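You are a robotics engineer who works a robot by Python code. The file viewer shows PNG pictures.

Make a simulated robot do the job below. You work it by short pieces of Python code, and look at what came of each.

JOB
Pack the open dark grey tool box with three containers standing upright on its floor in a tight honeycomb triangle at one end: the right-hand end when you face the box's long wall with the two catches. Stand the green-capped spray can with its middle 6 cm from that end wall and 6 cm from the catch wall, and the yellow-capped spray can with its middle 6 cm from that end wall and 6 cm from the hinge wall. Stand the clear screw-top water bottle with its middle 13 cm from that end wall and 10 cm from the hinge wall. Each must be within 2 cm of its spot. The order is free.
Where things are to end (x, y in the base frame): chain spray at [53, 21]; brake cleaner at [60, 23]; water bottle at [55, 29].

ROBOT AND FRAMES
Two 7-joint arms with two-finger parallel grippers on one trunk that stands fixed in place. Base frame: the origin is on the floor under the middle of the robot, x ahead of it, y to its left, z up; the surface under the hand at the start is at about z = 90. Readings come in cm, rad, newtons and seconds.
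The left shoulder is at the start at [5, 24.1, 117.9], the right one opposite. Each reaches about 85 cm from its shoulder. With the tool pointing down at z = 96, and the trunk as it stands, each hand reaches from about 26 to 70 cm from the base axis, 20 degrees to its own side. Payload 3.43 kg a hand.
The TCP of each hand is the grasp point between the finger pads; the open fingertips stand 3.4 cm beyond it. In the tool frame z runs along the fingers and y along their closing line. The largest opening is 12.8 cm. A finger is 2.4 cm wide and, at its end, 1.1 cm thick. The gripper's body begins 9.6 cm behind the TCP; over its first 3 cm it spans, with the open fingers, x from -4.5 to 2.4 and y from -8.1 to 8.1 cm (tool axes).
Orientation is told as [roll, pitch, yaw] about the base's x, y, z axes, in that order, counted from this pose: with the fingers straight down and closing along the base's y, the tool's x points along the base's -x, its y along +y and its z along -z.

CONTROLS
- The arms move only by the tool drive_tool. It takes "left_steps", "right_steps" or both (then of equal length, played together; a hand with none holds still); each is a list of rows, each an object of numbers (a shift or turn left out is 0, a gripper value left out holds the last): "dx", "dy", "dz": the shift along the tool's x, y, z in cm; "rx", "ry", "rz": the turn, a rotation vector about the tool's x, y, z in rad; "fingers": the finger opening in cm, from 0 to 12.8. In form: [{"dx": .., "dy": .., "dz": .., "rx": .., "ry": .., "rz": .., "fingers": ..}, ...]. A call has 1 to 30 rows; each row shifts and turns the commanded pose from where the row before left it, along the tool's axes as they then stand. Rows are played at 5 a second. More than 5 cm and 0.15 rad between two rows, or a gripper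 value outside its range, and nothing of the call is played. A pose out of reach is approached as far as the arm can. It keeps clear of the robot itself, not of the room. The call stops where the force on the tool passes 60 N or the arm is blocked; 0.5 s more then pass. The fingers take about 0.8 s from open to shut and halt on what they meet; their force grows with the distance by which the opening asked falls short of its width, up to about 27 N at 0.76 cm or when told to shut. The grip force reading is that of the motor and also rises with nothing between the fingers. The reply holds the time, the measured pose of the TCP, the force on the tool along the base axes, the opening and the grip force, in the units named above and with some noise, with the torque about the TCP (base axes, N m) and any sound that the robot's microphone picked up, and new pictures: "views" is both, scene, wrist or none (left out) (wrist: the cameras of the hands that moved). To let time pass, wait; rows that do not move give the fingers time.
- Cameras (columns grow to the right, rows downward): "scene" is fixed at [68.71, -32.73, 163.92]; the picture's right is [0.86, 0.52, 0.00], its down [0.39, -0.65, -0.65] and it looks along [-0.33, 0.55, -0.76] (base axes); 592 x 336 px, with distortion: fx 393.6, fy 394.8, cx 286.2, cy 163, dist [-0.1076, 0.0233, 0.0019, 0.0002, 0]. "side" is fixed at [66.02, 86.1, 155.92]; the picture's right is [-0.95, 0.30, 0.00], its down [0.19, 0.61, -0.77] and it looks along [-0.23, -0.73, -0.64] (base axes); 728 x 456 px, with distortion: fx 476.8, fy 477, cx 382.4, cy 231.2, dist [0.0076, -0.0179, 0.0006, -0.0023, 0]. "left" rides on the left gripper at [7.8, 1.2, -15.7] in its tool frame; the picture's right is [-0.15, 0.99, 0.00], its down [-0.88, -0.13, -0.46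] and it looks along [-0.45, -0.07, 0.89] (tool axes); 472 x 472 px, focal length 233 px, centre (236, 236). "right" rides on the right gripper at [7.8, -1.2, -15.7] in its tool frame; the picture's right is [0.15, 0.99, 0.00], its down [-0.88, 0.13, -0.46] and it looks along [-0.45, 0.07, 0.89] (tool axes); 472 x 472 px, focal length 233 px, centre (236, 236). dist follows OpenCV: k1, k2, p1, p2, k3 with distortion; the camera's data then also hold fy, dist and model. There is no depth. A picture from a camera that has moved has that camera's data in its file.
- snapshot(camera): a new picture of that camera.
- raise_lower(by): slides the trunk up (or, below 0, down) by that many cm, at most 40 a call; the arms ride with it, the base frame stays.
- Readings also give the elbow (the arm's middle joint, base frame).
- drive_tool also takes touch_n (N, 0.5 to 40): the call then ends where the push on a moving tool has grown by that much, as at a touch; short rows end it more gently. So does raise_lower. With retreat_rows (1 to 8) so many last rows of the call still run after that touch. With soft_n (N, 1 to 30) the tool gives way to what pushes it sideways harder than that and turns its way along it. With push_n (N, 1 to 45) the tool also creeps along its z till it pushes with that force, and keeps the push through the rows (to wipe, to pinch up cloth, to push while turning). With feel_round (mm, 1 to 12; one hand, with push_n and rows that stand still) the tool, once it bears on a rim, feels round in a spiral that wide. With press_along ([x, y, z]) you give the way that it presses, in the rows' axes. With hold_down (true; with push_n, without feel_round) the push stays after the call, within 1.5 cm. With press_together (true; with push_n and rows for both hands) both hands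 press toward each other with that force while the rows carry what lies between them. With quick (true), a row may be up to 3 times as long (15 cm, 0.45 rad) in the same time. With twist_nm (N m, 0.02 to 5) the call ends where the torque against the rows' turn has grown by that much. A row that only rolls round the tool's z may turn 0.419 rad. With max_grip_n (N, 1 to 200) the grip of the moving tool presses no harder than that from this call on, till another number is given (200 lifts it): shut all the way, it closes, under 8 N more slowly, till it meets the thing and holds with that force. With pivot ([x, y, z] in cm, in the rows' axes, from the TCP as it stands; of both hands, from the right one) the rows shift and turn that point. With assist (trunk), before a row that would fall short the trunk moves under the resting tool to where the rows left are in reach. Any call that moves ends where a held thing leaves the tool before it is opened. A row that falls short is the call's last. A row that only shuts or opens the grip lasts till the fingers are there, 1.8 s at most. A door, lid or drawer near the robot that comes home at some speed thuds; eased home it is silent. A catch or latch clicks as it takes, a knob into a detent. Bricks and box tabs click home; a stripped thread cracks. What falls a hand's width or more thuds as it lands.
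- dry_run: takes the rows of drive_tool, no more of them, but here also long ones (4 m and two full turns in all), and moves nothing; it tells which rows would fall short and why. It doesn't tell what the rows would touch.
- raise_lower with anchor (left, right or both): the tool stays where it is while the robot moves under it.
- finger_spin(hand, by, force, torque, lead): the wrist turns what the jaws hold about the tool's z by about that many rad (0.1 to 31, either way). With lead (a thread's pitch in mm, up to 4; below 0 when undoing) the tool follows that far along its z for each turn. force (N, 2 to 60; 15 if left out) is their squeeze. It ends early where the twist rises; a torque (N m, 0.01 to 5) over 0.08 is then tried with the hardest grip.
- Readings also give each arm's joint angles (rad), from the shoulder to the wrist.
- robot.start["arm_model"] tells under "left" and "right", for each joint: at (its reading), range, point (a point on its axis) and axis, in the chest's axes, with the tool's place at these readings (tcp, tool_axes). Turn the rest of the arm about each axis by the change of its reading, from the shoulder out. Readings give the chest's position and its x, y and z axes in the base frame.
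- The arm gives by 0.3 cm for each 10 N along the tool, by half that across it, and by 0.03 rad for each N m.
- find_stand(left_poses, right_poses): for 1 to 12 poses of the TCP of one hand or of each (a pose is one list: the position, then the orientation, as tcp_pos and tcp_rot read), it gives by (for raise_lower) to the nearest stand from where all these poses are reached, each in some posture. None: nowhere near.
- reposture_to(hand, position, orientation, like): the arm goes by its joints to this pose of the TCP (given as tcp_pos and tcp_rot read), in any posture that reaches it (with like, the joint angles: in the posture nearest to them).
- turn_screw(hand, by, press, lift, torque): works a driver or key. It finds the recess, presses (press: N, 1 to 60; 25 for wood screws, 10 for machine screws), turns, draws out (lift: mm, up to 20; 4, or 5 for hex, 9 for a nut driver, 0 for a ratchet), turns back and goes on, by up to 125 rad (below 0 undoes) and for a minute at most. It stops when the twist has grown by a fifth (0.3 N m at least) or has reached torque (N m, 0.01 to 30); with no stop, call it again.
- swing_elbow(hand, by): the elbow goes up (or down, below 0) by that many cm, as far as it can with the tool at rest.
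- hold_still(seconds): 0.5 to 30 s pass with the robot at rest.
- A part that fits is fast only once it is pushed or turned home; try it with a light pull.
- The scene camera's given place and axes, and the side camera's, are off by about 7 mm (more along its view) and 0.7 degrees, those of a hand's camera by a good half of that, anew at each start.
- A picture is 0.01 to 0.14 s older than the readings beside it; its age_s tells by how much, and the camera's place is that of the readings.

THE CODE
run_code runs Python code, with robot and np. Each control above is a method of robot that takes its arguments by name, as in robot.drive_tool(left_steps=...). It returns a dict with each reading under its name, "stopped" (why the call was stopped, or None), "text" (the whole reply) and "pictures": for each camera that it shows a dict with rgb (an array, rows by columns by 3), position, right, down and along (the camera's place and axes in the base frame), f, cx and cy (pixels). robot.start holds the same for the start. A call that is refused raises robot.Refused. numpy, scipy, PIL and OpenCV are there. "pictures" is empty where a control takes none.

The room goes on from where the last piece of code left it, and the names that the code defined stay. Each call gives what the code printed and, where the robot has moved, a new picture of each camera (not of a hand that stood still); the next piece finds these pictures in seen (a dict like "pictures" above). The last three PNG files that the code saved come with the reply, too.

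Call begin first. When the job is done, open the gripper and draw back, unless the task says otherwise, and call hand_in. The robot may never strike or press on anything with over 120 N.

Request:
begin()

```text
The code runs in /workdir/runs/start0.
clock: 0.0
left_tcp_pos: [40.77, 29.92, 115.35]
left_tcp_rot: [-0.001, 0.001, 0.001]
left_force: [-0.2, 0.1, -0.9]
left_ft_torque: [-0.02, 0.01, -0.03]
left_finger_gap: 12.82
left_grasp_force: 0.1
left_joint angles: [-0.398, 2.335, 0.681, 1.765, 2.276, -1.564, 0.602]
left_elbow: [15.17, 45.88, 137.95]
right_tcp_pos: [35.7, -10.66, 121.32]
right_tcp_rot: [0.0, 0.002, 0.001]
right_force: [0.1, 0.9, 0.2]
right_ft_torque: [0.0, 0.02, 0.0]
right_finger_gap: 12.81
right_grasp_force: 0.1
right_joint angles: [2.039, 0.485, -1.243, 1.712, -1.033, 2.011, -1.721]
right_elbow: [30.19, -37.0, 131.16]
trunk travel left (down, up): [-35.0, 5.1]
chest position: [0.05, -0.03, 117.79]
chest axes: [[1.0, 0.0004, 0.0], [-0.0004, 1.0, 0.0], [0.0, 0.0, 1.0]]
at 0 s; pictures: scene, right, left, side
```

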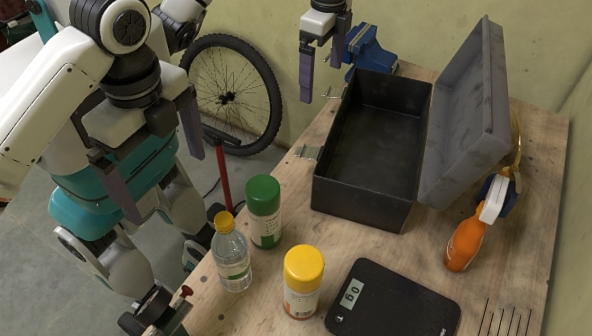

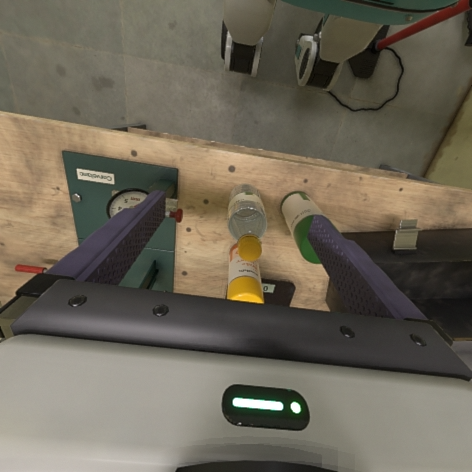

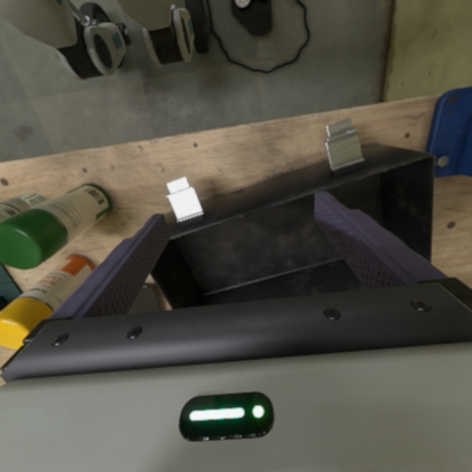

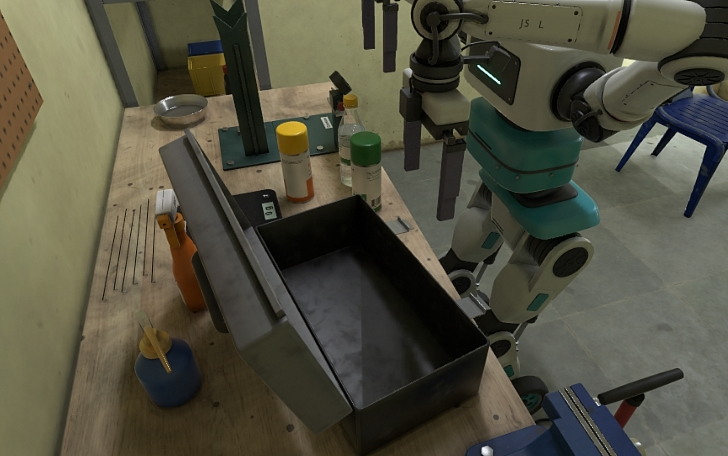

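```python
import cv2, numpy as np
from PIL import Image
S=robot.start
print(S.keys())
for k,v in S['pictures'].items():
    print(k,{a:(b if a!='rgb' else b.shape) for a,b in v.items()})
print(S['arm_model'])
def save(p,name,sc=3,crop=None):
    im=p['rgb']
    if crop: im=im[crop[1]:crop[3],crop[0]:crop[2]]
    im=cv2.resize(im,None,fx=sc,fy=sc,interpolation=cv2.INTER_CUBIC)
    Image.fromarray(im).save(name)
save(S['pictures']['scene'],'scene.png',3)
save(S['pictures']['side'],'side.png',2.5)
save(S['pictures']['right'],'right.png',3)
```

```text
dict_keys(['stopped', 'text', 'clock', 'left_tcp_pos', 'left_tcp_rot', 'left_force', 'left_ft_torque', 'left_finger_gap', 'left_grasp_force', 'left_joint angles', 'left_elbow', 'right_tcp_pos', 'right_tcp_rot', 'right_force', 'right_ft_torque', 'right_finger_gap', 'right_grasp_force', 'right_joint angles', 'right_elbow', 'trunk travel left (down, up)', 'chest position', 'chest axes', 'pictures', 'arm_model'])
scene {'position': array([ 68.71, -32.73, 163.92]), 'right': array([0.8564, 0.5164, 0.    ]), 'down': array([ 0.3933, -0.6522, -0.648 ]), 'along': array([-0.3346,  0.5549, -0.7616]), 'f': 393.6, 'cx': 286.2, 'cy': 163.0, 'fy': 394.8, 'dist': array([-0.1076,  0.0233,  0.0019,  0.0002,  0.    ]), 'model': 'radial', 'age_s': 0.072, 'rgb': (336, 592, 3)}
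right {'position': array([ 27.83, -11.83, 136.91]), 'right': array([-1.492e-01,  9.888e-01,  4.000e-04]), 'down': array([0.8805, 0.1327, 0.4551]), 'along': array([ 0.4499,  0.0682, -0.8904]), 'f': 233.1, 'cx': 236.0, 'cy': 236.0, 'age_s': 0.036, 'rgb': (472, 472, 3)}
left {'position': array([ 32.97,  31.12, 131.09]), 'right': array([0.1446, 0.9894, 0.    ]), 'down': array([ 0.8808, -0.1288,  0.4555]), 'along': array([ 0.4508, -0.0658, -0.8902]), 'f': 233.1, 'cx': 236.0, 'cy': 236.0, 'age_s': 0.05, 'rgb': (472, 472, 3)}
side {'position': array([ 66.02,  86.1 , 155.92]), 'right': array([-0.954 ,  0.2999,  0.    ]), 'down': array([ 0.193 ,  0.6139, -0.7655]), 'along': array([-0.2296, -0.7302, -0.6435]), 'f': 476.8, 'cx': 382.4, 'cy': 231.2, 'fy': 477.0, 'dist': array([ 0.0076, -0.0179,  0.0006, -0.0023,  0.    ]), 'model': 'radial', 'age_s': 0.082, 'rgb': (456, 728, 3)}
{'left': {'at': [-0.39828, 2.33455, 0.6812, 1.76383, 2.27626, -1.56416, 0.60214], 'range': [[-1.15192, 2.96706], [-0.40143, 2.56563], [-2.56563, 2.56563], [0.03491, 2.51327], [-2.86234, 2.86234], [-2.00713, 2.00713], [-3.00197, 3.00197]], 'point': [[5.0, 17.67, 0.0], [5.0, 24.11, 0.0], [7.49, 30.83, 5.93], [15.1, 45.63, 20.0], [23.88, 41.45, 21.23], [40.7, 29.9, 21.1], [40.7, 29.9, 15.6]], 'axis': [[0.0, -1.0, 0.0], [0.9218, 0.0, -0.3878], [-0.2682, -0.7222, -0.6376], [0.3629, 0.5373, -0.7613], [-0.8243, 0.5661, 0.0065], [-0.5661, -0.8243, 0.0], [0.0, 0.0001, 1.0]], 'slides': [False, False, False, False, False, False, False], 'tcp': [40.7, 29.9, -2.5], 'tool_axes': [[-1.0, -0.0004, 0.0], [-0.0004, 1.0, -0.0001], [0.0, -0.0001, -1.0]]}, 'right': {'at': [2.03854, 0.48485, -1.2432, 1.71147, -1.03358, 2.00992, -1.72159], 'range': [[-1.15192, 2.96706], [-0.40143, 2.56563], [-2.56563, 2.56563], [0.03491, 2.51327],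 [-2.86234, 2.86234], [-2.00713, 2.00713], [-3.00197, 3.00197]], 'point': [[5.0, -17.68, 0.0], [5.0, -24.12, 0.0], [12.34, -28.45, 3.71], [29.98, -36.89, 13.34], [32.91, -28.98, 18.35], [35.68, -10.73, 27.03], [35.68, -10.73, 21.53]], 'axis': [[0.0, -1.0, 0.0], [0.4509, 0.0, -0.8926], [0.7897, -0.466, 0.3989], [-0.5608, -0.2847, 0.7775], [0.1356, 0.8947, 0.4255], [-0.9887, 0.1499, -0.0001], [0.0001, 0.0003, -1.0]], 'slides': [False, False, False, False, False, False, False], 'tcp': [35.68, -10.72, 3.43], 'tool_axes': [[-1.0, -0.0003, -0.0001], [-0.0003, 1.0, 0.0003], [0.0001, 0.0003, -1.0]]}}
at 0 s; pictures: scene.png, side.png, right.png
```

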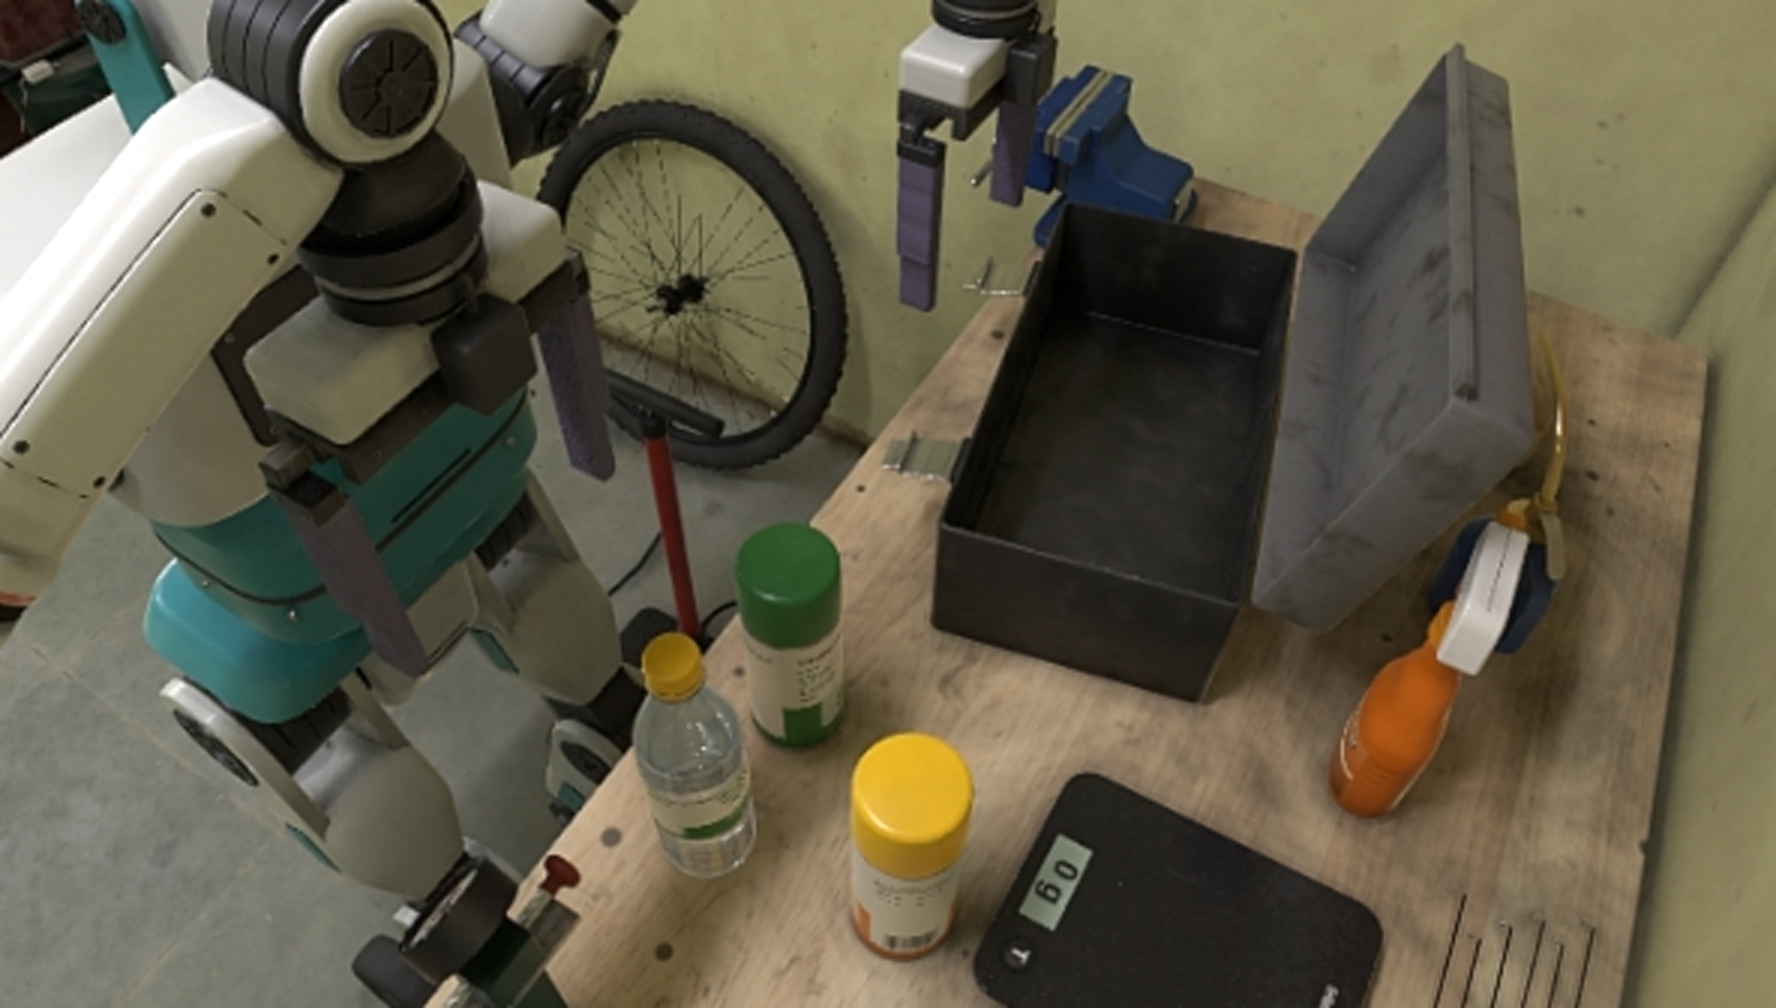

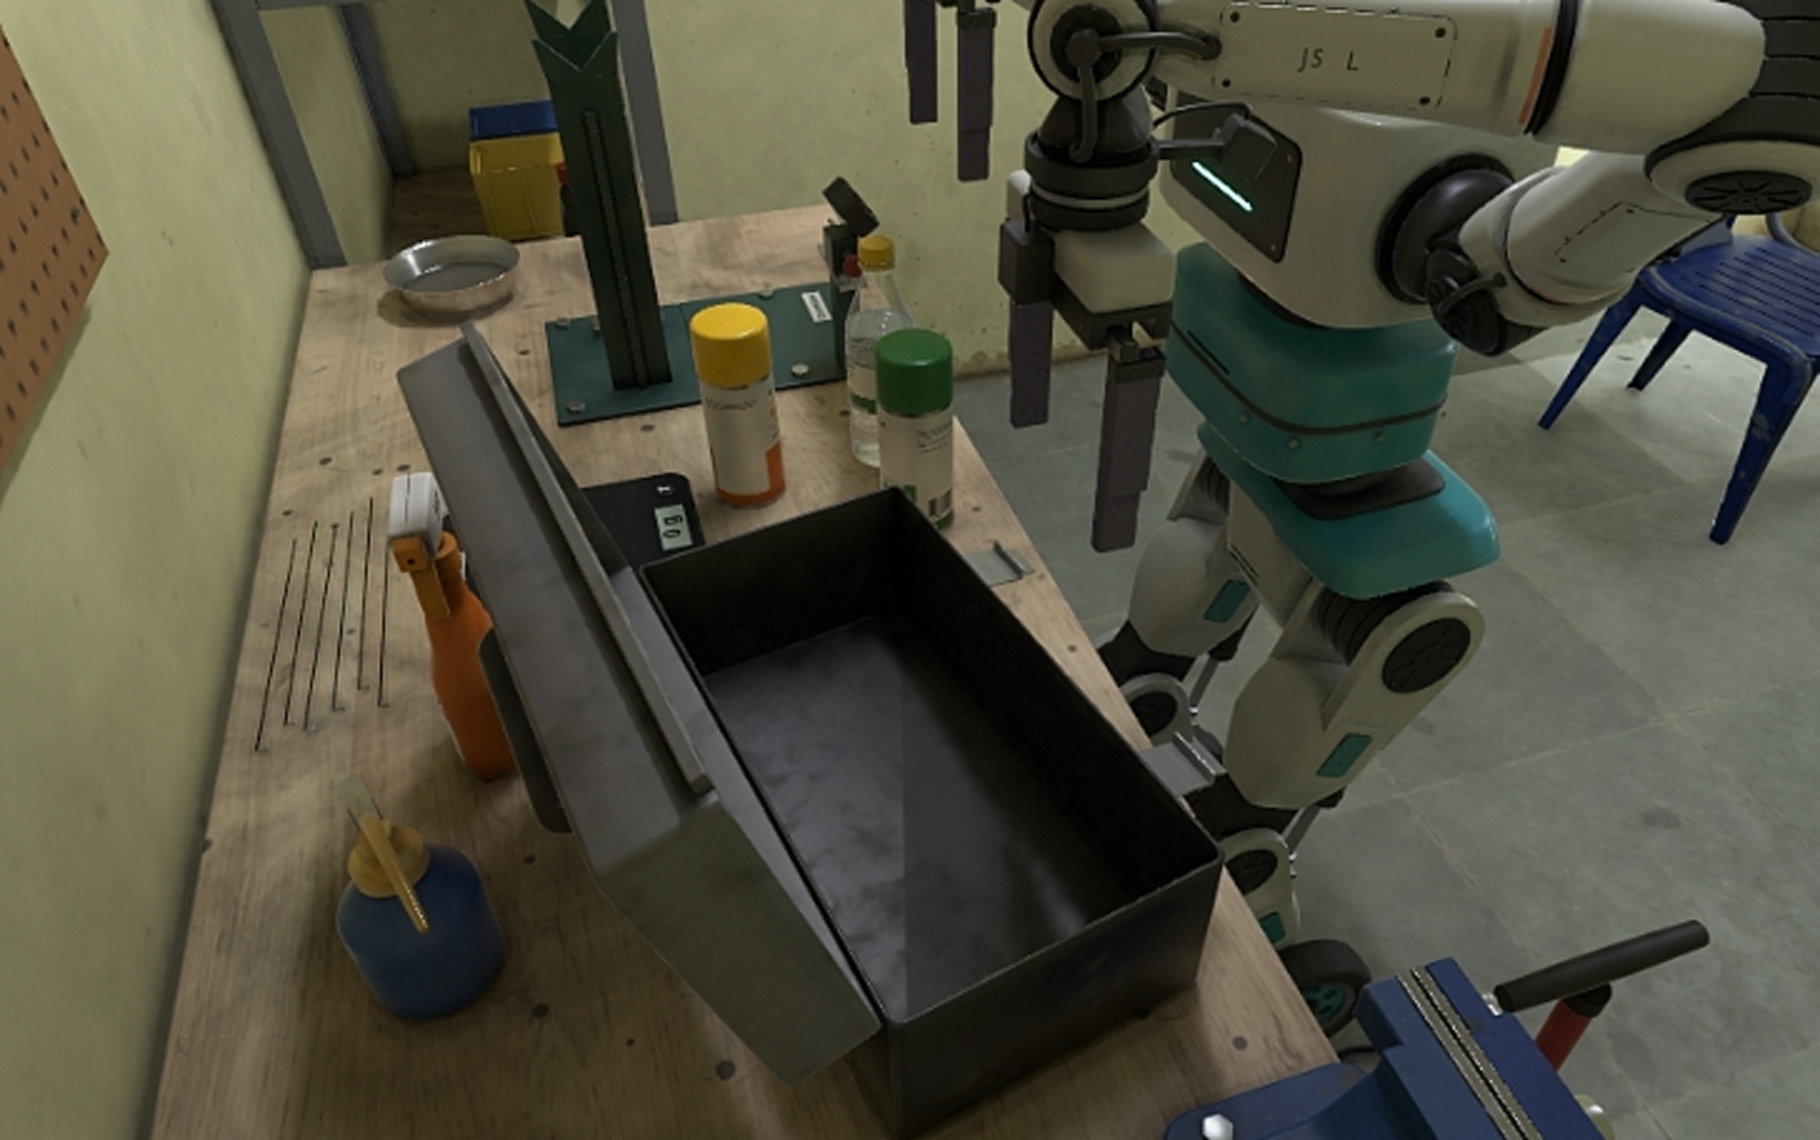

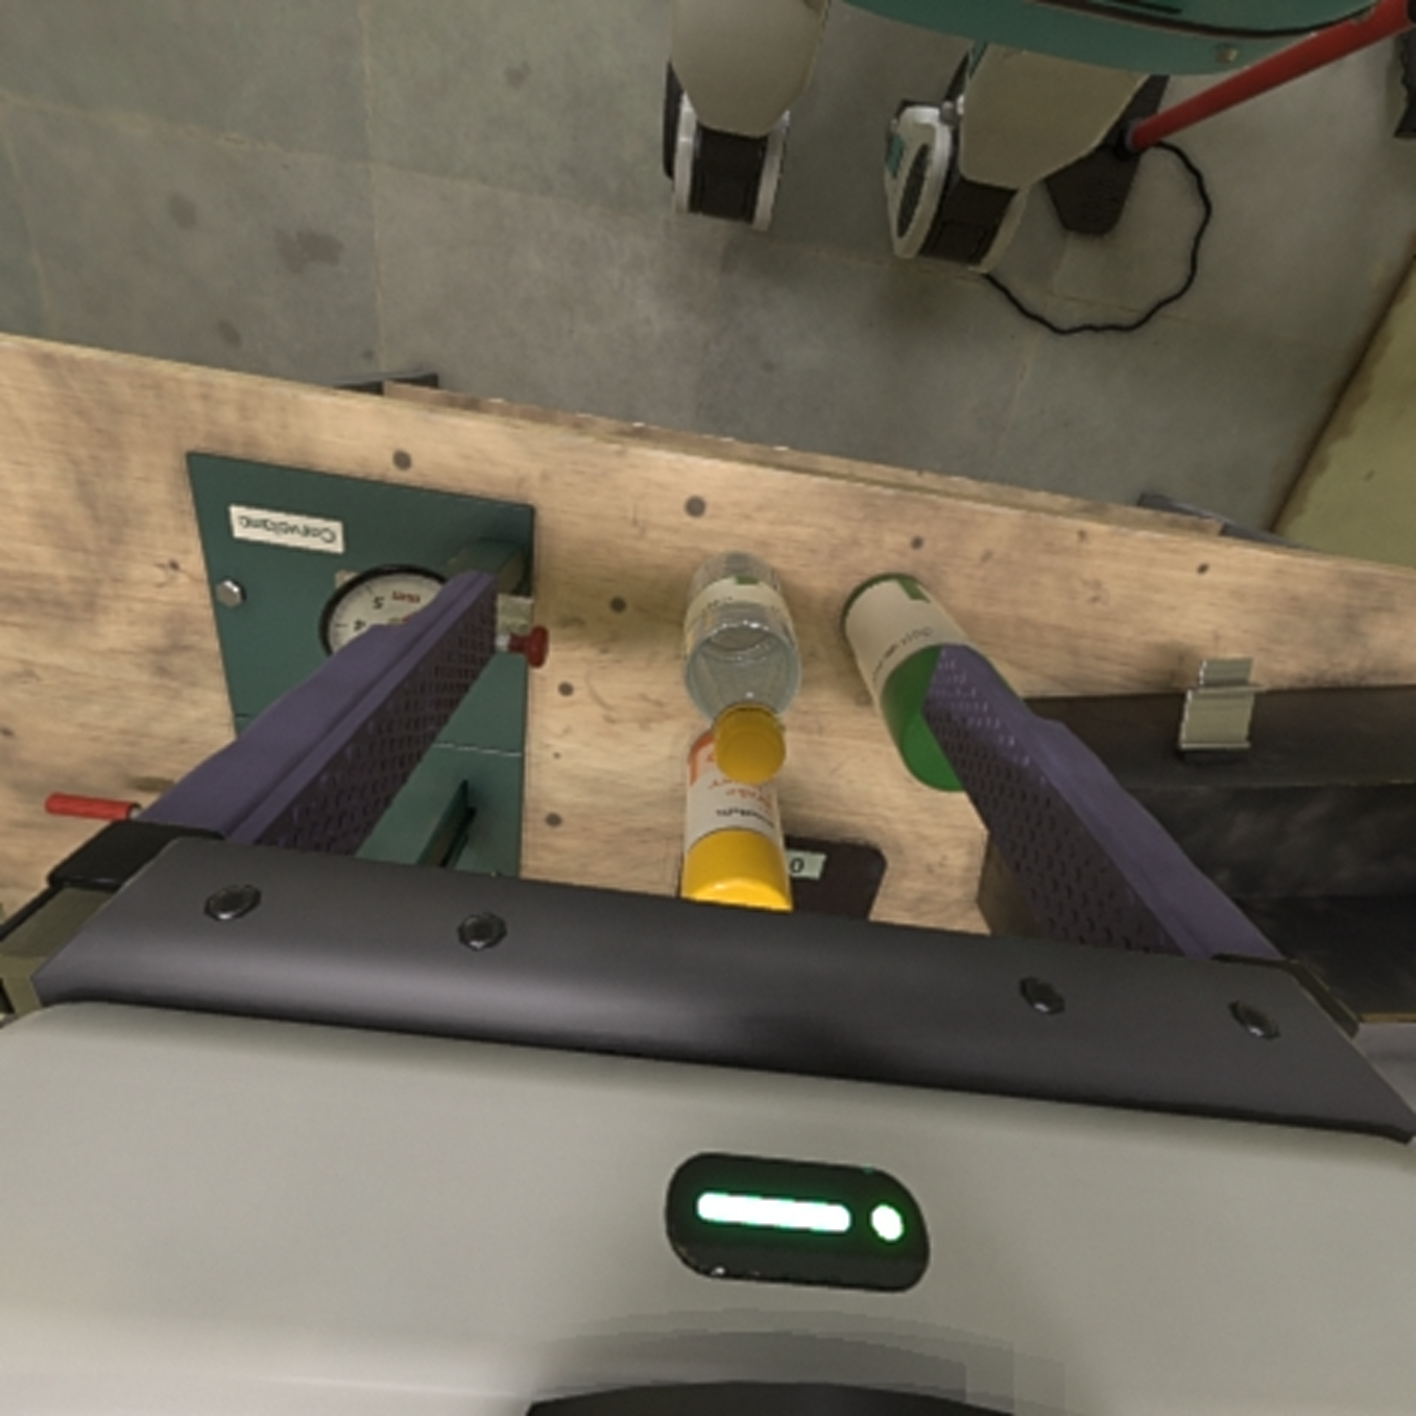

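```python
def Kd(p):
    K=np.array([[p['f'],0,p['cx']],[0,p.get('fy',p['f']),p['cy']],[0,0,1.]])
    return K,np.array(p.get('dist',np.zeros(5)),float)
def Rc(p): return np.array([p['right'],p['down'],p['along']],float)
def ray(p,uv):
    K,d=Kd(p)
    n=cv2.undistortPoints(np.array([[uv]],float),K,d)[0,0]
    v=Rc(p).T@np.array([n[0],n[1],1.]); return np.array(p['position'],float),v/np.linalg.norm(v)
def proj(p,X):
    X=np.atleast_2d(np.array(X,float)); K,d=Kd(p)
    c=(X-np.array(p['position']))@Rc(p).T
    return cv2.projectPoints(c,np.zeros(3),np.zeros(3),K,d)[0][:,0]
def onz(p,uv,z):
    o,v=ray(p,uv); return o+v*(z-o[2])/v[2]
def tri(obs):
    A=np.zeros((3,3));b=np.zeros(3);rs=[]
    for p,uv in obs:
        o,v=ray(p,uv);M=np.eye(3)-np.outer(v,v);A+=M;b+=M@o;rs.append((o,M))
    X=np.linalg.solve(A,b); return X,[round(float(np.linalg.norm(M@(X-o))),2) for o,M in rs]
def u(uv,sc,off=(0,0)): return ((uv[0]+.5)/sc-.5+off[0],(uv[1]+.5)/sc-.5+off[1])
P0=S['pictures']; sc_,sd_,r_,l_=P0['scene'],P0['side'],P0['right'],P0['left']
np.set_printoptions(precision=2,suppress=True)
for n,a,b in [('catchR',(944,522),(897,488)),('hingeR',(1240,603),(641,568)),('catchL',(1068,203),(1222,853)),('hingeL',(1297,252),(893,1024)),('green',(788,560),(914,348)),('yellow',(912,781),(729,320)),('bottle',(672,654),(876,243)),('lidR',(1460,395),(467,325)),('lidL',(1455,47),(700,785))]:
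    print(n,*tri([(sc_,u(a,3)),(sd_,u(b,2.5))]))
print(tri([(sc_,u((672,654),3)),(sd_,u((876,243),2.5)),(r_,u((750,748),3))]))
for a in [(934,625),(1202,700)]: print(onz(sc_,u(a,3),90))
for a in [(1197,982)]: print(onz(sd_,u(a,2.5),90))
print('knots',onz(sc_,u((611,836),3),90),onz(r_,u((695,506),3),90),tri([(sc_,u((611,836),3)),(r_,u((695,506),3))]))
print('knots',tri([(sc_,u((663,951),3)),(r_,u((618,605),3))]))
print('knots',tri([(sc_,u((739,672),3)),(r_,u((917,542),3))]))
save(l_,'left.png',3)
```

```text
catchR [ 47.84  12.97 101.89] [0.04, 0.04]
hingeR [ 67.58  16.96 101.92] [0.2, 0.2]
catchL [ 39.62  51.28 101.22] [0.13, 0.13]
hingeL [ 59.62  55.58 101.12] [0.08, 0.08]
green [ 43.06   1.6  107.26] [0.08, 0.08]
yellow [ 56.73  -7.24 107.54] [0.21, 0.21]
bottle [ 43.26  -9.34 111.71] [0.08, 0.08]
lidR [ 73.84  18.48 122.79] [0.43, 0.43]
lidL [ 66.02  56.17 122.23] [0.38, 0.38]
(array([ 42.91,  -8.64, 111.45]), [0.51, 0.72, 0.96])
[47.86 12.66 90.  ]
[67.62 16.92 90.  ]
[39.94 52.33 90.  ]
knots [ 37.61 -13.19  90.  ] [ 36.88 -11.38  90.  ] (array([ 37.  , -12.  ,  87.96]), [0.7, 0.7])
knots (array([ 44.81, -16.53,  88.05]), [0.66, 0.66])
knots (array([37.07,  3.34, 88.47]), [0.84, 0.84])
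at 0 s; pictures: left.png
```

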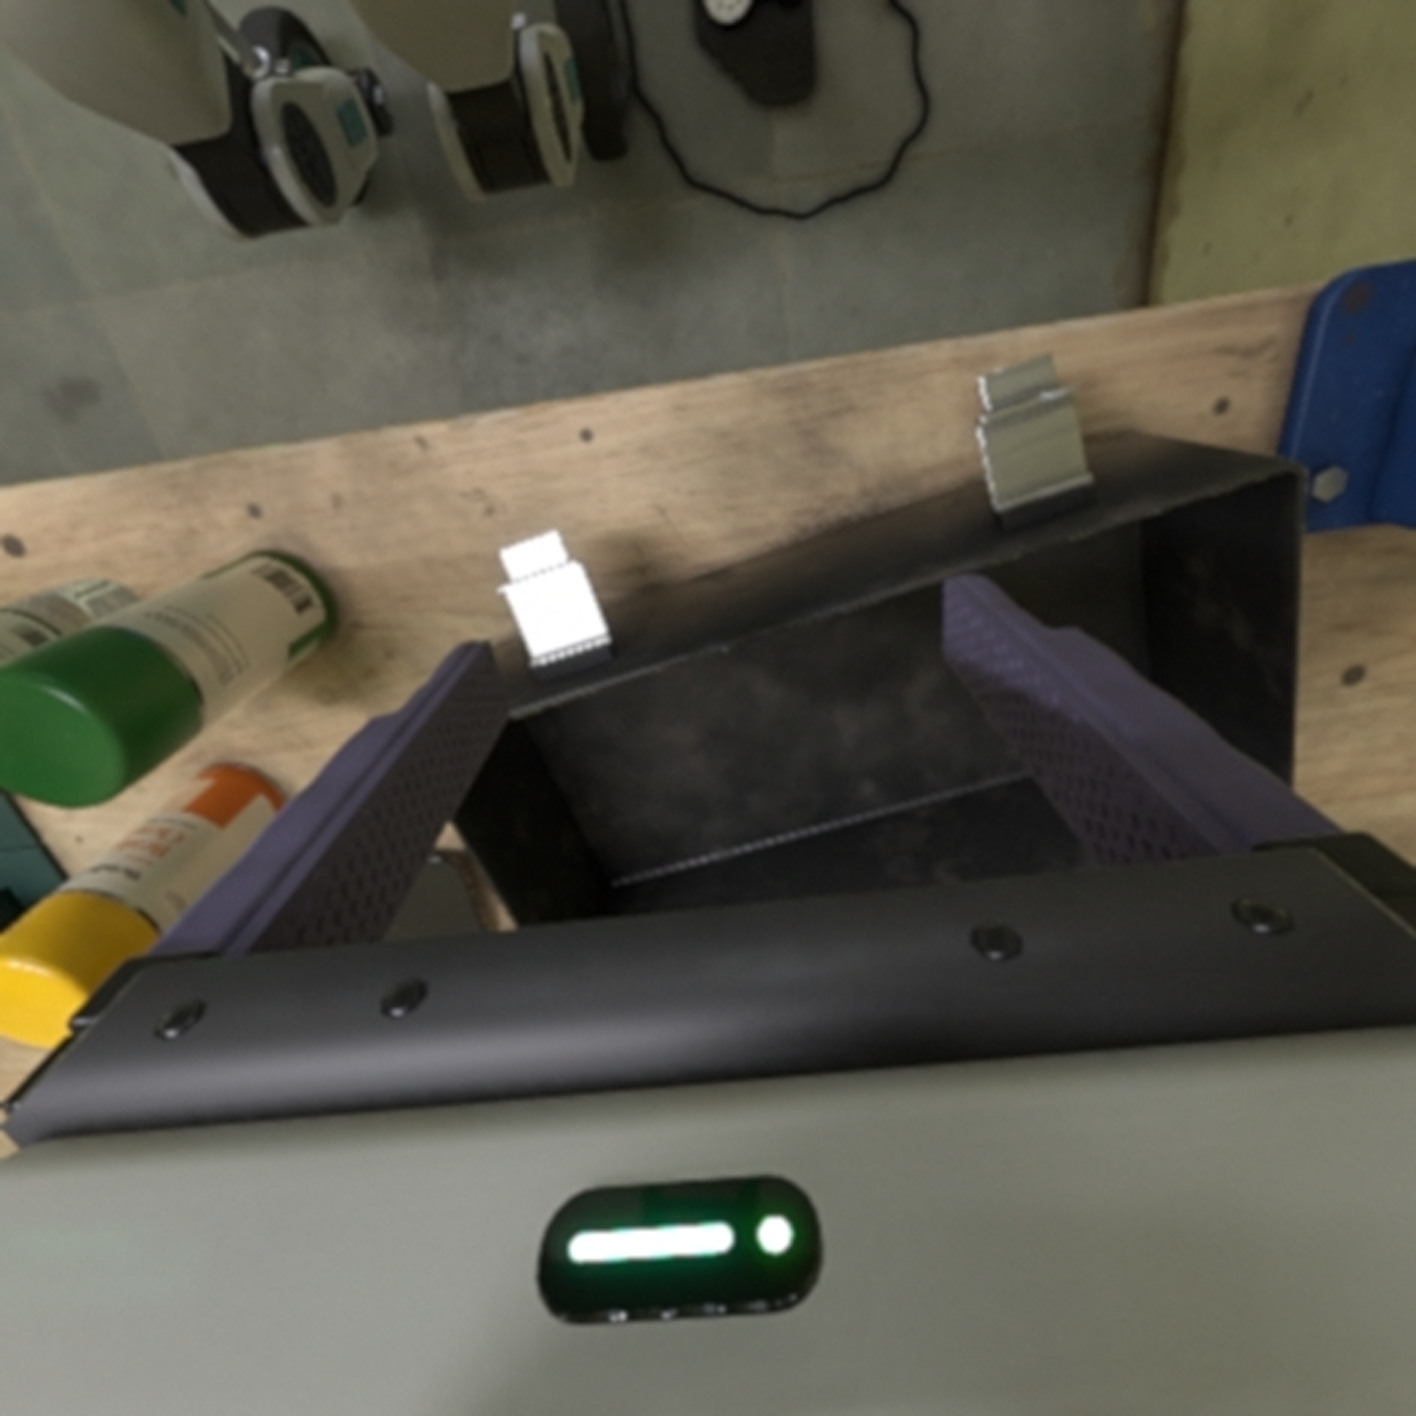

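```python
from scipy.spatial.transform import Rotation as Ro
R0=np.diag([-1.,1,-1])
def Rof(rpy): return Ro.from_euler('xyz',rpy).as_matrix()@R0
def rpyof(R): return Ro.from_matrix(R@R0.T).as_euler('xyz')
last=dict(S)
LOG=[]
def upd(r):
    for k,v in r.items():
        if k not in('pictures','text'): last[k]=v
    return r
def pose(h): return np.array(last[h+'_tcp_pos'],float),Rof(last[h+'_tcp_rot'])
def mkrows(p,R,p1,R1,step=2.5,astep=0.08,fingers=None,ease=True):
    p1=np.array(p1,float); rv=Ro.from_matrix(R1@R.T).as_rotvec()
    k=1.5 if ease else 1
    n=max(1,int(np.ceil(k*np.linalg.norm(p1-p)/step)),int(np.ceil(k*np.linalg.norm(rv)/astep)))
    rows=[];pc,Rc_=p,R
    for i in range(1,n+1):
        t=i/n
        if ease: t=t*t*(3-2*t)
        pn=p+(p1-p)*t;Rn=Ro.from_rotvec(rv*t).as_matrix()@R
        d=Rc_.T@(pn-pc);w=Ro.from_matrix(Rc_.T@Rn).as_rotvec()
        row=dict(zip(['dx','dy','dz','rx','ry','rz'],map(float,[*d,*w])))
        if fingers is not None: row['fingers']=fingers
        rows.append(row);pc,Rc_=pn,Rn
    return rows
def show(r,h):
    print(h,'t',r.get('clock'),'stop',r.get('stopped'),'pos',r[h+'_tcp_pos'],'rot',r[h+'_tcp_rot'],'F',r[h+'_force'],'T',r[h+'_ft_torque'],'gap',r[h+'_finger_gap'],'gf',r[h+'_grasp_force'],'\n   q',r[h+'_joint angles'],'elb',r[h+'_elbow'],'chest',r['chest position'][2])
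    for ln in r['text'].split('\n'):
        key=ln.split(':')[0]
        if not(key.startswith(('left_','right_','chest','trunk travel','clock'))) and ln.strip(): print('   >>',ln)
def go(h,p1,rpy=None,step=3.,astep=0.1,fingers=None,ease=True,**kw):
    p,R=pose(h); R1=R if rpy is None else Rof(rpy)
    rows=mkrows(p,R,p1,R1,step,astep,fingers,ease)
    for i in range(0,len(rows),30):
        r=upd(robot.drive_tool(**{h+'_steps':rows[i:i+30]},**kw))
        if r['stopped']: break
    show(r,h); return r
def dry(h,way):
    p,R=pose(h);rows=[]
    for p1,rpy in way:
        R1=Rof(rpy); rows+=mkrows(p,R,p1,R1,1e3,1e3,None,False); p,R=np.array(p1,float),R1
    print(robot.dry_run(**{h+'_steps':rows})['text'])
def snap(c):
    r=robot.snapshot(camera=c); return r['pictures'][c]
dry('right',[((38,-16,126),(0,0,0)),((28,-36,124),(0,0,0))])
dry('left',[((41,28,124),(0,0,0)),((54,24,124),(0,0,0.2)),((52,0,122),(0,-0.17,-0.45)),((56.5,-6,114),(0,-0.17,-0.45)),((56.5,-6,101),(0,-0.17,-0.45)),((56.5,-6,116),(0,-0.17,-0.45)),((60,23,116),(0,-0.17,0.2)),((60,23,101),(0,-0.17,0.2))])
```

```text
right hand would fall short: row 2 (row 2: joint 1, 6 at its end (1 is at the shoulder); short by 3.2 cm and 0.0 rad; another posture of the arm reaches the last pose; with assist the robot looks for a place from which the rows are in reach)
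left hand would fall short: row 2, 3, 4, 5, 6, 7, 8 (row 2: joint 2, 6 at its end (1 is at the shoulder); short by 4.7 cm and 0.07 rad; another posture of the arm reaches the last pose; with assist the robot looks for a place from which the rows are in reach)
at 0 s; pictures: scene, side
```

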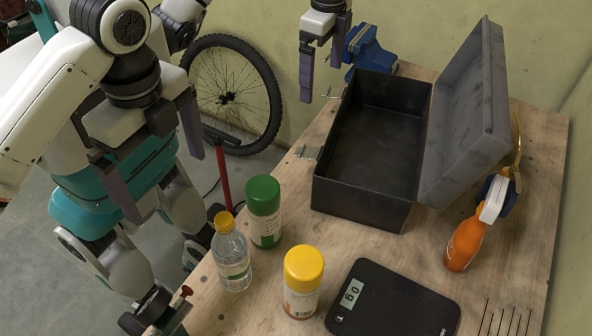

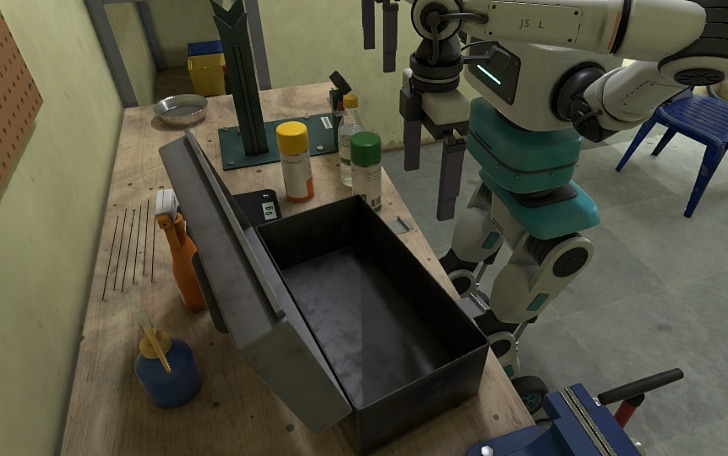

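```python
from scipy.optimize import least_squares
AM=S['arm_model']
def fk(h,q,cz=117.8,full=False):
    m=AM[h];R=np.eye(3);t=np.zeros(3);pts=[]
    for i in range(7):
        a=np.array(m['axis'][i],float);a/=np.linalg.norm(a);p=np.array(m['point'][i],float)
        pts.append(R@p+t+[0,0,cz])
        Ri=Ro.from_rotvec(a*(q[i]-m['at'][i])).as_matrix()
        t=R@(p-Ri@p)+t;R=R@Ri
    P=R@np.array(m['tcp'])+t+[0,0,cz];RR=R@np.array(m['tool_axes']).T
    return (P,RR,pts) if full else (P,RR)
def ik(h,p,rpy,q0,cz,marg=0.0):
    rg=np.array(AM[h]['range']);Rt=Rof(rpy)
    lo,hi=rg[:,0]+marg,rg[:,1]-marg
    def f(q):
        P,R=fk(h,q,cz);return np.r_[P-p,30*Ro.from_matrix(R@Rt.T).as_rotvec(),0.05*(q-q0)]
    s=least_squares(f,np.clip(q0,lo+1e-4,hi-1e-4),bounds=(lo,hi));return s.x,np.linalg.norm(s.fun[:6])
def iks(h,p,rpy,cz,n=12,marg=0.05):
    rg=np.array(AM[h]['range']);rs=np.random.RandomState(0);out=[]
    for i in range(n):
        q,e=ik(h,np.array(p,float),rpy,rs.uniform(rg[:,0],rg[:,1]),cz,marg)
        if e<0.05: out.append(q)
    return out
print(fk('left',S['left_joint angles']))
q=np.array(S['left_joint angles'])
for cz in (117.8,122.5):
  for pit in (0,-0.17,-0.3):
    q=np.array(S['left_joint angles']);print('cz',cz,'pitch',pit)
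    for p,yaw in [((45,20,116),0),((50,5,116),-.3),((56.5,-6,114),-.45),((56.5,-6,101),-.45),((56,-3,116),-.45),((60,23,116),.2),((60,23,101),.2),((55,29,119),.2)]:
        q,e=ik('left',np.array(p,float),(0,pit,yaw),q,cz,0.03);print('  ',p,q,round(e,2),fk('left',q,cz,True)[2][3])
```

```text
(array([ 40.68,  29.89, 115.28]), array([[-1.,  0., -0.],
       [ 0.,  1.,  0.],
       [ 0.,  0., -1.]]))
cz 117.8 pitch 0
   (45, 20, 116) [-0.71  2.54  1.04  1.58  2.25 -1.61  0.8 ] 0.0 [ 22.99  40.35 137.24]
   (50, 5, 116) [-1.11  2.54  1.57  1.65  1.97 -1.6   0.79] 9.58 [ 28.81  40.12 129.72]
   (56.5, -6, 114) [-1.12  2.54  1.48  1.69  1.93 -1.31  0.65] 19.12 [ 29.06  40.13 129.2 ]
   (56.5, -6, 101) [-1.12  2.54  1.23  1.8   1.89 -1.06  0.66] 19.01 [ 29.22  40.22 128.72]
   (56, -3, 116) [-1.12  2.54  1.53  1.65  1.94 -1.4   0.62] 17.2 [ 29.02  40.12 129.28]
   (60, 23, 116) [-1.12  2.54  1.47  1.16  1.84 -1.75  0.77] 5.4 [ 29.07  40.13 129.17]
   (60, 23, 101) [-1.12  2.54  1.04  1.31  1.99 -1.34  0.78] 4.28 [ 29.28  40.35 128.37]
   (55, 29, 119) [-1.11  2.54  1.57  1.04  1.77 -1.97  0.67] 0.95 [ 28.81  40.12 129.71]
cz 117.8 pitch -0.17
   (45, 20, 116) [-0.51  2.54  0.86  1.75  2.25 -1.38  0.82] 0.0 [ 19.05  40.52 140.12]
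   (50, 5, 116) [-1.09  2.54  1.57  1.71  1.87 -1.52  0.83] 7.26 [ 28.57  40.12 130.17]
   (56.5, -6, 114) [-1.12  2.54  1.49  1.74  1.83 -1.22  0.69] 16.59 [ 29.05  40.13 129.2 ]
   (56.5, -6, 101) [-1.12  2.54  1.22  1.84  1.77 -0.97  0.73] 16.67 [ 29.22  40.22 128.71]
   (56, -3, 116) [-1.12  2.54  1.53  1.7   1.84 -1.31  0.66] 14.59 [ 29.02  40.12 129.29]
   (60, 23, 116) [-1.12  2.54  1.49  1.23  1.73 -1.68  0.82] 3.07 [ 29.05  40.13 129.21]
   (60, 23, 101) [-1.12  2.54  1.06  1.39  1.84 -1.26  0.88] 2.04 [ 29.28  40.34 128.4 ]
   (55, 29, 119) [-0.84  2.51  1.14  1.22  1.98 -1.67  0.7 ] 0.0 [ 25.03  41.03 134.46]
cz 117.8 pitch -0.3
   (45, 20, 116) [-0.41  2.52  0.79  1.88  2.18 -1.24  0.88] 0.0 [ 16.68  41.02 141.09]
   (50, 5, 116) [-1.08  2.54  1.57  1.77  1.79 -1.46  0.89] 5.58 [ 28.45  40.12 130.41]
   (56.5, -6, 114) [-1.12  2.54  1.48  1.77  1.75 -1.15  0.73] 14.73 [ 29.06  40.13 129.19]
   (56.5, -6, 101) [-1.12  2.54  1.21  1.87  1.66 -0.9   0.8 ] 15.04 [ 29.23  40.23 128.68]
   (56, -3, 116) [-1.12  2.54  1.53  1.73  1.76 -1.24  0.7 ] 12.66 [ 29.02  40.12 129.29]
   (60, 23, 116) [-1.12  2.54  1.5   1.3   1.64 -1.63  0.88] 1.37 [ 29.04  40.12 129.23]
   (60, 23, 101) [-1.12  2.54  1.06  1.46  1.71 -1.2   1.  ] 0.54 [ 29.28  40.33 128.41]
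   (55, 29, 119) [-0.82  2.43  1.17  1.39  1.88 -1.58  0.79] 0.0 [ 23.47  43.05 134.09]
cz 122.5 pitch 0
   (45, 20, 116) [-0.71  2.54  0.93  1.68  2.24 -1.46  0.8 ] 0.0 [ 23.07  40.45 141.77]
   (50, 5, 116) [-1.12  2.54  1.48  1.69  1.95 -1.51  0.8 ] 8.83 [ 29.06  40.13 133.89]
   (56.5, -6, 114) [-1.12  2.54  1.39  1.73  1.92 -1.22  0.65] 18.75 [ 29.12  40.15 133.73]
   (56.5, -6, 101) [-1.12  2.54  1.14  1.83  1.86 -0.97  0.67] 19.67 [ 29.25  40.27 133.25]
   (56, -3, 116) [-1.12  2.54  1.43  1.69  1.93 -1.31  0.63] 16.63 [ 29.09  40.14 133.81]
   (60, 23, 116) [-1.12  2.54  1.33  1.2   1.9  -1.63  0.77] 4.52 [ 29.16  40.17 133.61]
   (60, 23, 101) [-1.12  2.54  0.92  1.37  2.02 -1.19  0.78] 4.95 [ 29.3   40.46 132.86]
   (55, 29, 119) [-1.01  2.54  1.23  1.1   1.98 -1.77  0.66] 0.0 [ 27.91  40.22 135.95]
cz 122.5 pitch -0.17
   (45, 20, 116) [-0.54  2.54  0.78  1.85  2.2  -1.24  0.85] 0.0 [ 19.71  40.61 144.33]
   (50, 5, 116) [-1.12  2.54  1.5   1.76  1.83 -1.44  0.86] 6.56 [ 29.05  40.12 133.92]
   (56.5, -6, 114) [-1.12  2.54  1.39  1.78  1.81 -1.13  0.7 ] 16.27 [ 29.12  40.15 133.72]
   (56.5, -6, 101) [-1.12  2.54  1.12  1.87  1.73 -0.87  0.74] 17.45 [ 29.26  40.28 133.23]
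   (56, -3, 116) [-1.12  2.54  1.44  1.74  1.83 -1.22  0.67] 14.06 [ 29.09  40.14 133.81]
   (60, 23, 116) [-1.12  2.54  1.35  1.27  1.78 -1.56  0.84] 2.19 [ 29.15  40.16 133.66]
   (60, 23, 101) [-1.12  2.54  0.93  1.45  1.85 -1.11  0.91] 2.81 [ 29.3   40.45 132.87]
   (55, 29, 119) [-0.83  2.48  1.01  1.34  2.01 -1.52  0.73] 0.0 [ 24.56  41.92 138.8 ]
cz 122.5 pitch -0.3
   (45, 20, 116) [-0.47  2.5   0.75  1.97  2.09 -1.13  0.95] 0.0 [ 17.94  41.48 144.77]
   (50, 5, 116) [-1.12  2.54  1.5   1.82  1.73 -1.38  0.92] 4.93 [ 29.04  40.12 133.94]
   (56.5, -6, 114) [-1.12  2.54  1.38  1.81  1.72 -1.06  0.75] 14.49 [ 29.13  40.15 133.71]
   (56.5, -6, 101) [-1.12  2.54  1.11  1.91  1.61 -0.8   0.83] 15.93 [ 29.26  40.29 133.2 ]
   (56, -3, 116) [-1.12  2.54  1.43  1.77  1.74 -1.15  0.72] 12.19 [ 29.09  40.14 133.8 ]
   (60, 23, 116) [-1.12  2.54  1.36  1.34  1.68 -1.51  0.91] 0.53 [ 29.14  40.16 133.67]
   (60, 23, 101) [-1.12  2.54  0.93  1.52  1.7  -1.04  1.04] 1.43 [ 29.3   40.45 132.87]
   (55, 29, 119) [-0.8   2.4   1.03  1.5   1.89 -1.44  0.83] 0.0 [ 22.98  43.75 138.5 ]
at 0 s; pictures: none, as the robot has not moved
```

```python
def ikc(h,p,rpy,q0,cz,marg=0.03):
    return ik(h,np.array(p,float),rpy,q0,cz,marg)
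so=iks('left',(45,22,118),(0,0,0),122.5,30)
for q in so: print(q,fk('left',q,122.5,True)[2][3])
```

```text
[ 1.86  0.75 -1.36  1.65 -1.31  1.96 -2.17] [ 27.92  43.76 129.82]
[ 1.89  0.75 -1.39  1.65  1.85 -1.94  0.97] [ 27.68  43.84 130.33]
[ 2.11  0.76 -1.7   1.65 -1.16  1.78 -2.23] [ 25.66  43.92 134.57]
[ 1.86  0.75 -1.36  1.65 -1.31  1.96 -2.17] [ 27.92  43.76 129.82]
[-0.65  2.52  0.88  1.65 -0.87  1.5  -2.41] [ 21.73  41.02 142.48]
[ 1.86  0.75 -1.36  1.65 -1.31  1.96 -2.17] [ 27.92  43.76 129.82]
[ 1.86  0.75 -1.36  1.65  1.83 -1.96  0.98] [ 27.93  43.76 129.81]
[-0.65  2.52  0.88  1.65  2.27 -1.5   0.74] [ 21.73  41.02 142.48]
[-0.68  2.49  0.94  1.65  2.24 -1.53  0.76] [ 22.13  41.52 141.7 ]
[-0.65  2.52  0.88  1.65  2.27 -1.5   0.74] [ 21.73  41.02 142.48]
[ 2.58  0.56 -2.4   1.65 -0.77  1.42 -2.48] [ 20.62  39.34 144.62]
[-1.1   2.38  1.54  1.65  1.94 -1.83  0.93] [ 26.31  44.01 133.23]
[-0.69  2.49  0.94  1.65  2.23 -1.53  0.76] [ 22.19  41.59 141.58]
[-0.65  2.52  0.88  1.65  2.27 -1.5   0.74] [ 21.73  41.02 142.48]
[ 1.86  0.75 -1.36  1.65 -1.31  1.96 -2.17] [ 27.92  43.76 129.82]
[ 1.86  0.75 -1.36  1.65  1.83 -1.96  0.98] [ 27.93  43.76 129.81]
at 0 s; pictures: none, as the robot has not moved
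```

```python
for cz in (122.5,):
  for pit in (0,-0.17,-0.26):
    q=np.array([2.11,0.76,-1.7,1.65,1.98,-1.78,0.91]);print('cz',cz,'pitch',pit)
    for p,yaw in [((45,20,116),0),((50,5,116),-.3),((56.5,-6,114),-.45),((56.5,-6,101),-.45),((56,-3,116),-.45),((60,23,116),.2),((60,23,101),.2),((43,2,101),0),((43,2,116),0),((53,21,116),.2),((53,21,101),.2),((43,-8,104),-.5),((43,-8,119),-.5),((45,12,123),-1.),((55,29,119),-1.37),((55,29,104),-1.37)]:
        q,e=ik('left',np.array(p,float),(0,pit,yaw),q,cz,0.03);print('  ',p,q,round(e,2),fk('left',q,cz,True)[2][3])
q=np.array(S['right_joint angles'])
for p in [(35,-18,126),(32,-28,126),(28,-36,126),(25,-40,122)]:
    q,e=ik('right',np.array(p,float),(0,0,0),q,122.5,0.0);print('  ',p,q,round(e,2),fk('right',q,122.5,True)[2][3])
```

```text
cz 122.5 pitch 0
   (45, 20, 116) [ 2.08  0.72 -1.71  1.68  1.97 -1.73  0.96] 0.0 [ 26.6   43.15 134.16]
   (50, 5, 116) [ 1.99  0.23 -1.67  1.25  1.96 -1.7   0.72] 0.0 [ 33.    29.35 134.9 ]
   (56.5, -6, 114) [ 1.86 -0.37 -1.57  0.28  1.75 -1.79  0.22] 0.46 [ 32.01  10.99 130.46]
   (56.5, -6, 101) [ 1.64 -0.25 -1.65  0.57  1.69 -1.57  0.36] 0.0 [ 34.48  14.47 124.3 ]
   (56, -3, 116) [ 1.89 -0.23 -1.56  0.47  1.77 -1.82  0.28] 0.0 [ 33.18  14.98 131.87]
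   (60, 23, 116) [ 1.89  0.38 -1.62  0.81  1.74 -1.83  0.65] 0.0 [ 33.06  33.76 131.71]
   (60, 23, 101) [ 1.66  0.48 -1.68  1.03  1.67 -1.56  0.74] 0.0 [ 33.28  36.77 124.82]
   (43, 2, 101) [ 1.69  0.29 -1.65  1.67  1.68 -1.52  1.37] 0.0 [ 35.09  30.97 126.04]
   (43, 2, 116) [ 1.92  0.25 -1.48  1.51  1.91 -1.76  1.31] 0.0 [ 33.6   29.83 133.2 ]
   (53, 21, 116) [ 1.9   0.58 -1.55  1.3   1.79 -1.83  0.95] 0.0 [ 30.61  39.3  131.37]
   (53, 21, 101) [ 1.67  0.65 -1.65  1.46  1.65 -1.56  1.01] 0.0 [ 30.8   41.27 124.81]
   (43, -8, 104) [ 1.71 -0.03 -1.57  1.36  1.71 -1.59  0.89] 0.0 [ 35.64  21.14 126.68]
   (43, -8, 119) [ 1.95 -0.1  -1.4   1.13  1.87 -1.84  0.8 ] 0.0 [ 33.4   19.19 134.1 ]
   (45, 12, 123) [ 1.97  0.45 -1.36  1.45  1.91 -1.98  0.12] 0.0 [ 31.37  35.72 134.13]
   (55, 29, 119) [ 1.9   0.63 -1.48  1.1   1.69 -1.95 -0.86] 0.0 [ 29.74  40.73 131.26]
   (55, 29, 104) [ 1.65  0.75 -1.54  1.33  1.61 -1.67 -0.79] 0.0 [ 28.98  43.76 124.57]
cz 122.5 pitch -0.17
   (45, 20, 116) [ 2.11  0.8  -1.7   1.85  1.85 -1.63  1.04] 0.0 [ 24.98  44.9  134.06]
   (50, 5, 116) [ 2.01  0.34 -1.65  1.47  1.85 -1.57  0.83] 0.0 [ 32.11  32.43 135.2 ]
   (56.5, -6, 114) [ 1.91 -0.12 -1.66  0.81  1.83 -1.56  0.48] 0.0 [ 33.87  18.52 132.52]
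   (56.5, -6, 101) [ 1.72 -0.06 -1.77  0.98  1.72 -1.34  0.58] 0.0 [ 35.55  20.18 126.56]
   (56, -3, 116) [ 1.95 -0.01 -1.65  0.93  1.84 -1.58  0.5 ] 0.0 [ 33.85  21.75 133.77]
   (60, 23, 116) [ 1.99  0.51 -1.77  1.12  1.77 -1.62  0.79] 0.0 [ 30.79  37.43 133.57]
   (60, 23, 101) [ 1.77  0.58 -1.85  1.29  1.65 -1.35  0.9 ] 0.0 [ 31.61  39.4  127.32]
   (43, 2, 101) [ 1.83  0.29 -1.8   1.82  1.61 -1.36  1.51] 0.0 [ 34.35  31.17 129.86]
   (43, 2, 116) [ 2.05  0.29 -1.59  1.67  1.87 -1.61  1.38] 0.0 [ 31.93  31.07 136.34]
   (53, 21, 116) [ 2.01  0.65 -1.69  1.5   1.76 -1.66  1.04] 0.0 [ 28.48  41.3  133.39]
   (53, 21, 101) [ 1.78  0.71 -1.81  1.65  1.57 -1.39  1.14] 0.0 [ 29.41  42.74 127.25]
   (43, -8, 104) [ 1.79  0.05 -1.66  1.56  1.65 -1.4   1.01] 0.0 [ 35.33  23.63 129.19]
   (43, -8, 119) [ 2.01  0.01 -1.47  1.36  1.85 -1.65  0.89] 0.0 [ 32.97  22.57 135.94]
   (45, 12, 123) [ 1.96  0.57 -1.33  1.59  1.91 -1.83  0.14] 0.0 [ 29.94  39.2  133.25]
   (55, 29, 119) [ 1.86  0.71 -1.4   1.12  1.77 -1.88 -0.88] 0.0 [ 28.63  42.85 129.97]
   (55, 29, 104) [ 1.6   0.83 -1.47  1.35  1.69 -1.59 -0.85] 0.0 [ 27.28  45.74 123.45]
cz 122.5 pitch -0.26
   (45, 20, 116) [ 2.12  0.83 -1.69  1.94  1.78 -1.59  1.09] 0.0 [ 24.2   45.73 133.85]
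   (50, 5, 116) [ 2.02  0.38 -1.64  1.58  1.79 -1.5   0.89] 0.0 [ 31.63  33.86 135.18]
   (56.5, -6, 114) [ 1.91 -0.03 -1.65  1.    1.77 -1.47  0.58] 0.0 [ 34.17  21.2  132.78]
   (56.5, -6, 101) [ 1.72  0.01 -1.77  1.13  1.63 -1.25  0.68] 0.0 [ 35.72  22.34 126.79]
   (56, -3, 116) [ 1.95  0.07 -1.63  1.09  1.78 -1.5   0.58] 0.0 [ 33.91  24.2  133.86]
   (60, 23, 116) [ 2.    0.56 -1.75  1.25  1.7  -1.56  0.87] 0.0 [ 29.98  38.99 133.46]
   (60, 23, 101) [ 1.77  0.62 -1.85  1.41  1.54 -1.29  0.99] 0.0 [ 30.88  40.63 127.28]
   (43, 2, 101) [ 1.82  0.3  -1.79  1.9   1.49 -1.36  1.6 ] 0.0 [ 34.35  31.38 129.65]
   (43, 2, 116) [ 2.04  0.31 -1.57  1.75  1.78 -1.6   1.45] 0.0 [ 31.89  31.52 136.18]
   (53, 21, 116) [ 2.01  0.69 -1.66  1.6   1.68 -1.63  1.1 ] 0.0 [ 27.94  42.26 132.96]
   (53, 21, 101) [ 1.77  0.74 -1.79  1.74  1.45 -1.37  1.22] 0.0 [ 28.86  43.54 126.82]
   (43, -8, 104) [ 1.78  0.09 -1.65  1.66  1.54 -1.37  1.09] 0.0 [ 35.41  24.82 128.81]
   (43, -8, 119) [ 2.    0.06 -1.44  1.47  1.77 -1.6   0.96] 0.0 [ 33.18  23.98 135.58]
   (45, 12, 123) [ 1.92  0.63 -1.27  1.66  1.89 -1.77  0.15] 0.0 [ 29.43  40.8  131.97]
   (55, 29, 119) [ 1.81  0.75 -1.32  1.14  1.78 -1.86 -0.88] 0.0 [ 28.19  43.81 128.77]
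   (55, 29, 104) [ 1.54  0.87 -1.39  1.35  1.72 -1.56 -0.89] 0.0 [ 26.44  46.59 122.3 ]
   (35, -18, 126) [ 2.13  0.72 -1.34  1.81 -0.97  2.01 -1.87] 0.0 [ 25.64 -43.08 135.9 ]
   (32, -28, 126) [ 2.44  1.03 -1.67  1.91 -0.9   2.01 -2.13] 0.0 [ 16.48 -49.74 135.79]
   (28, -36, 126) [ 2.97  1.19 -2.24  1.96 -0.89  2.01 -2.39] 1.44 [  8.48 -52.29 135.13]
   (25, -40, 122) [ 2.97  1.34 -2.29  2.08 -1.    2.01 -2.39] 4.8 [  7.8  -53.94 130.74]
at 0 s; pictures: none, as the robot has not moved
```

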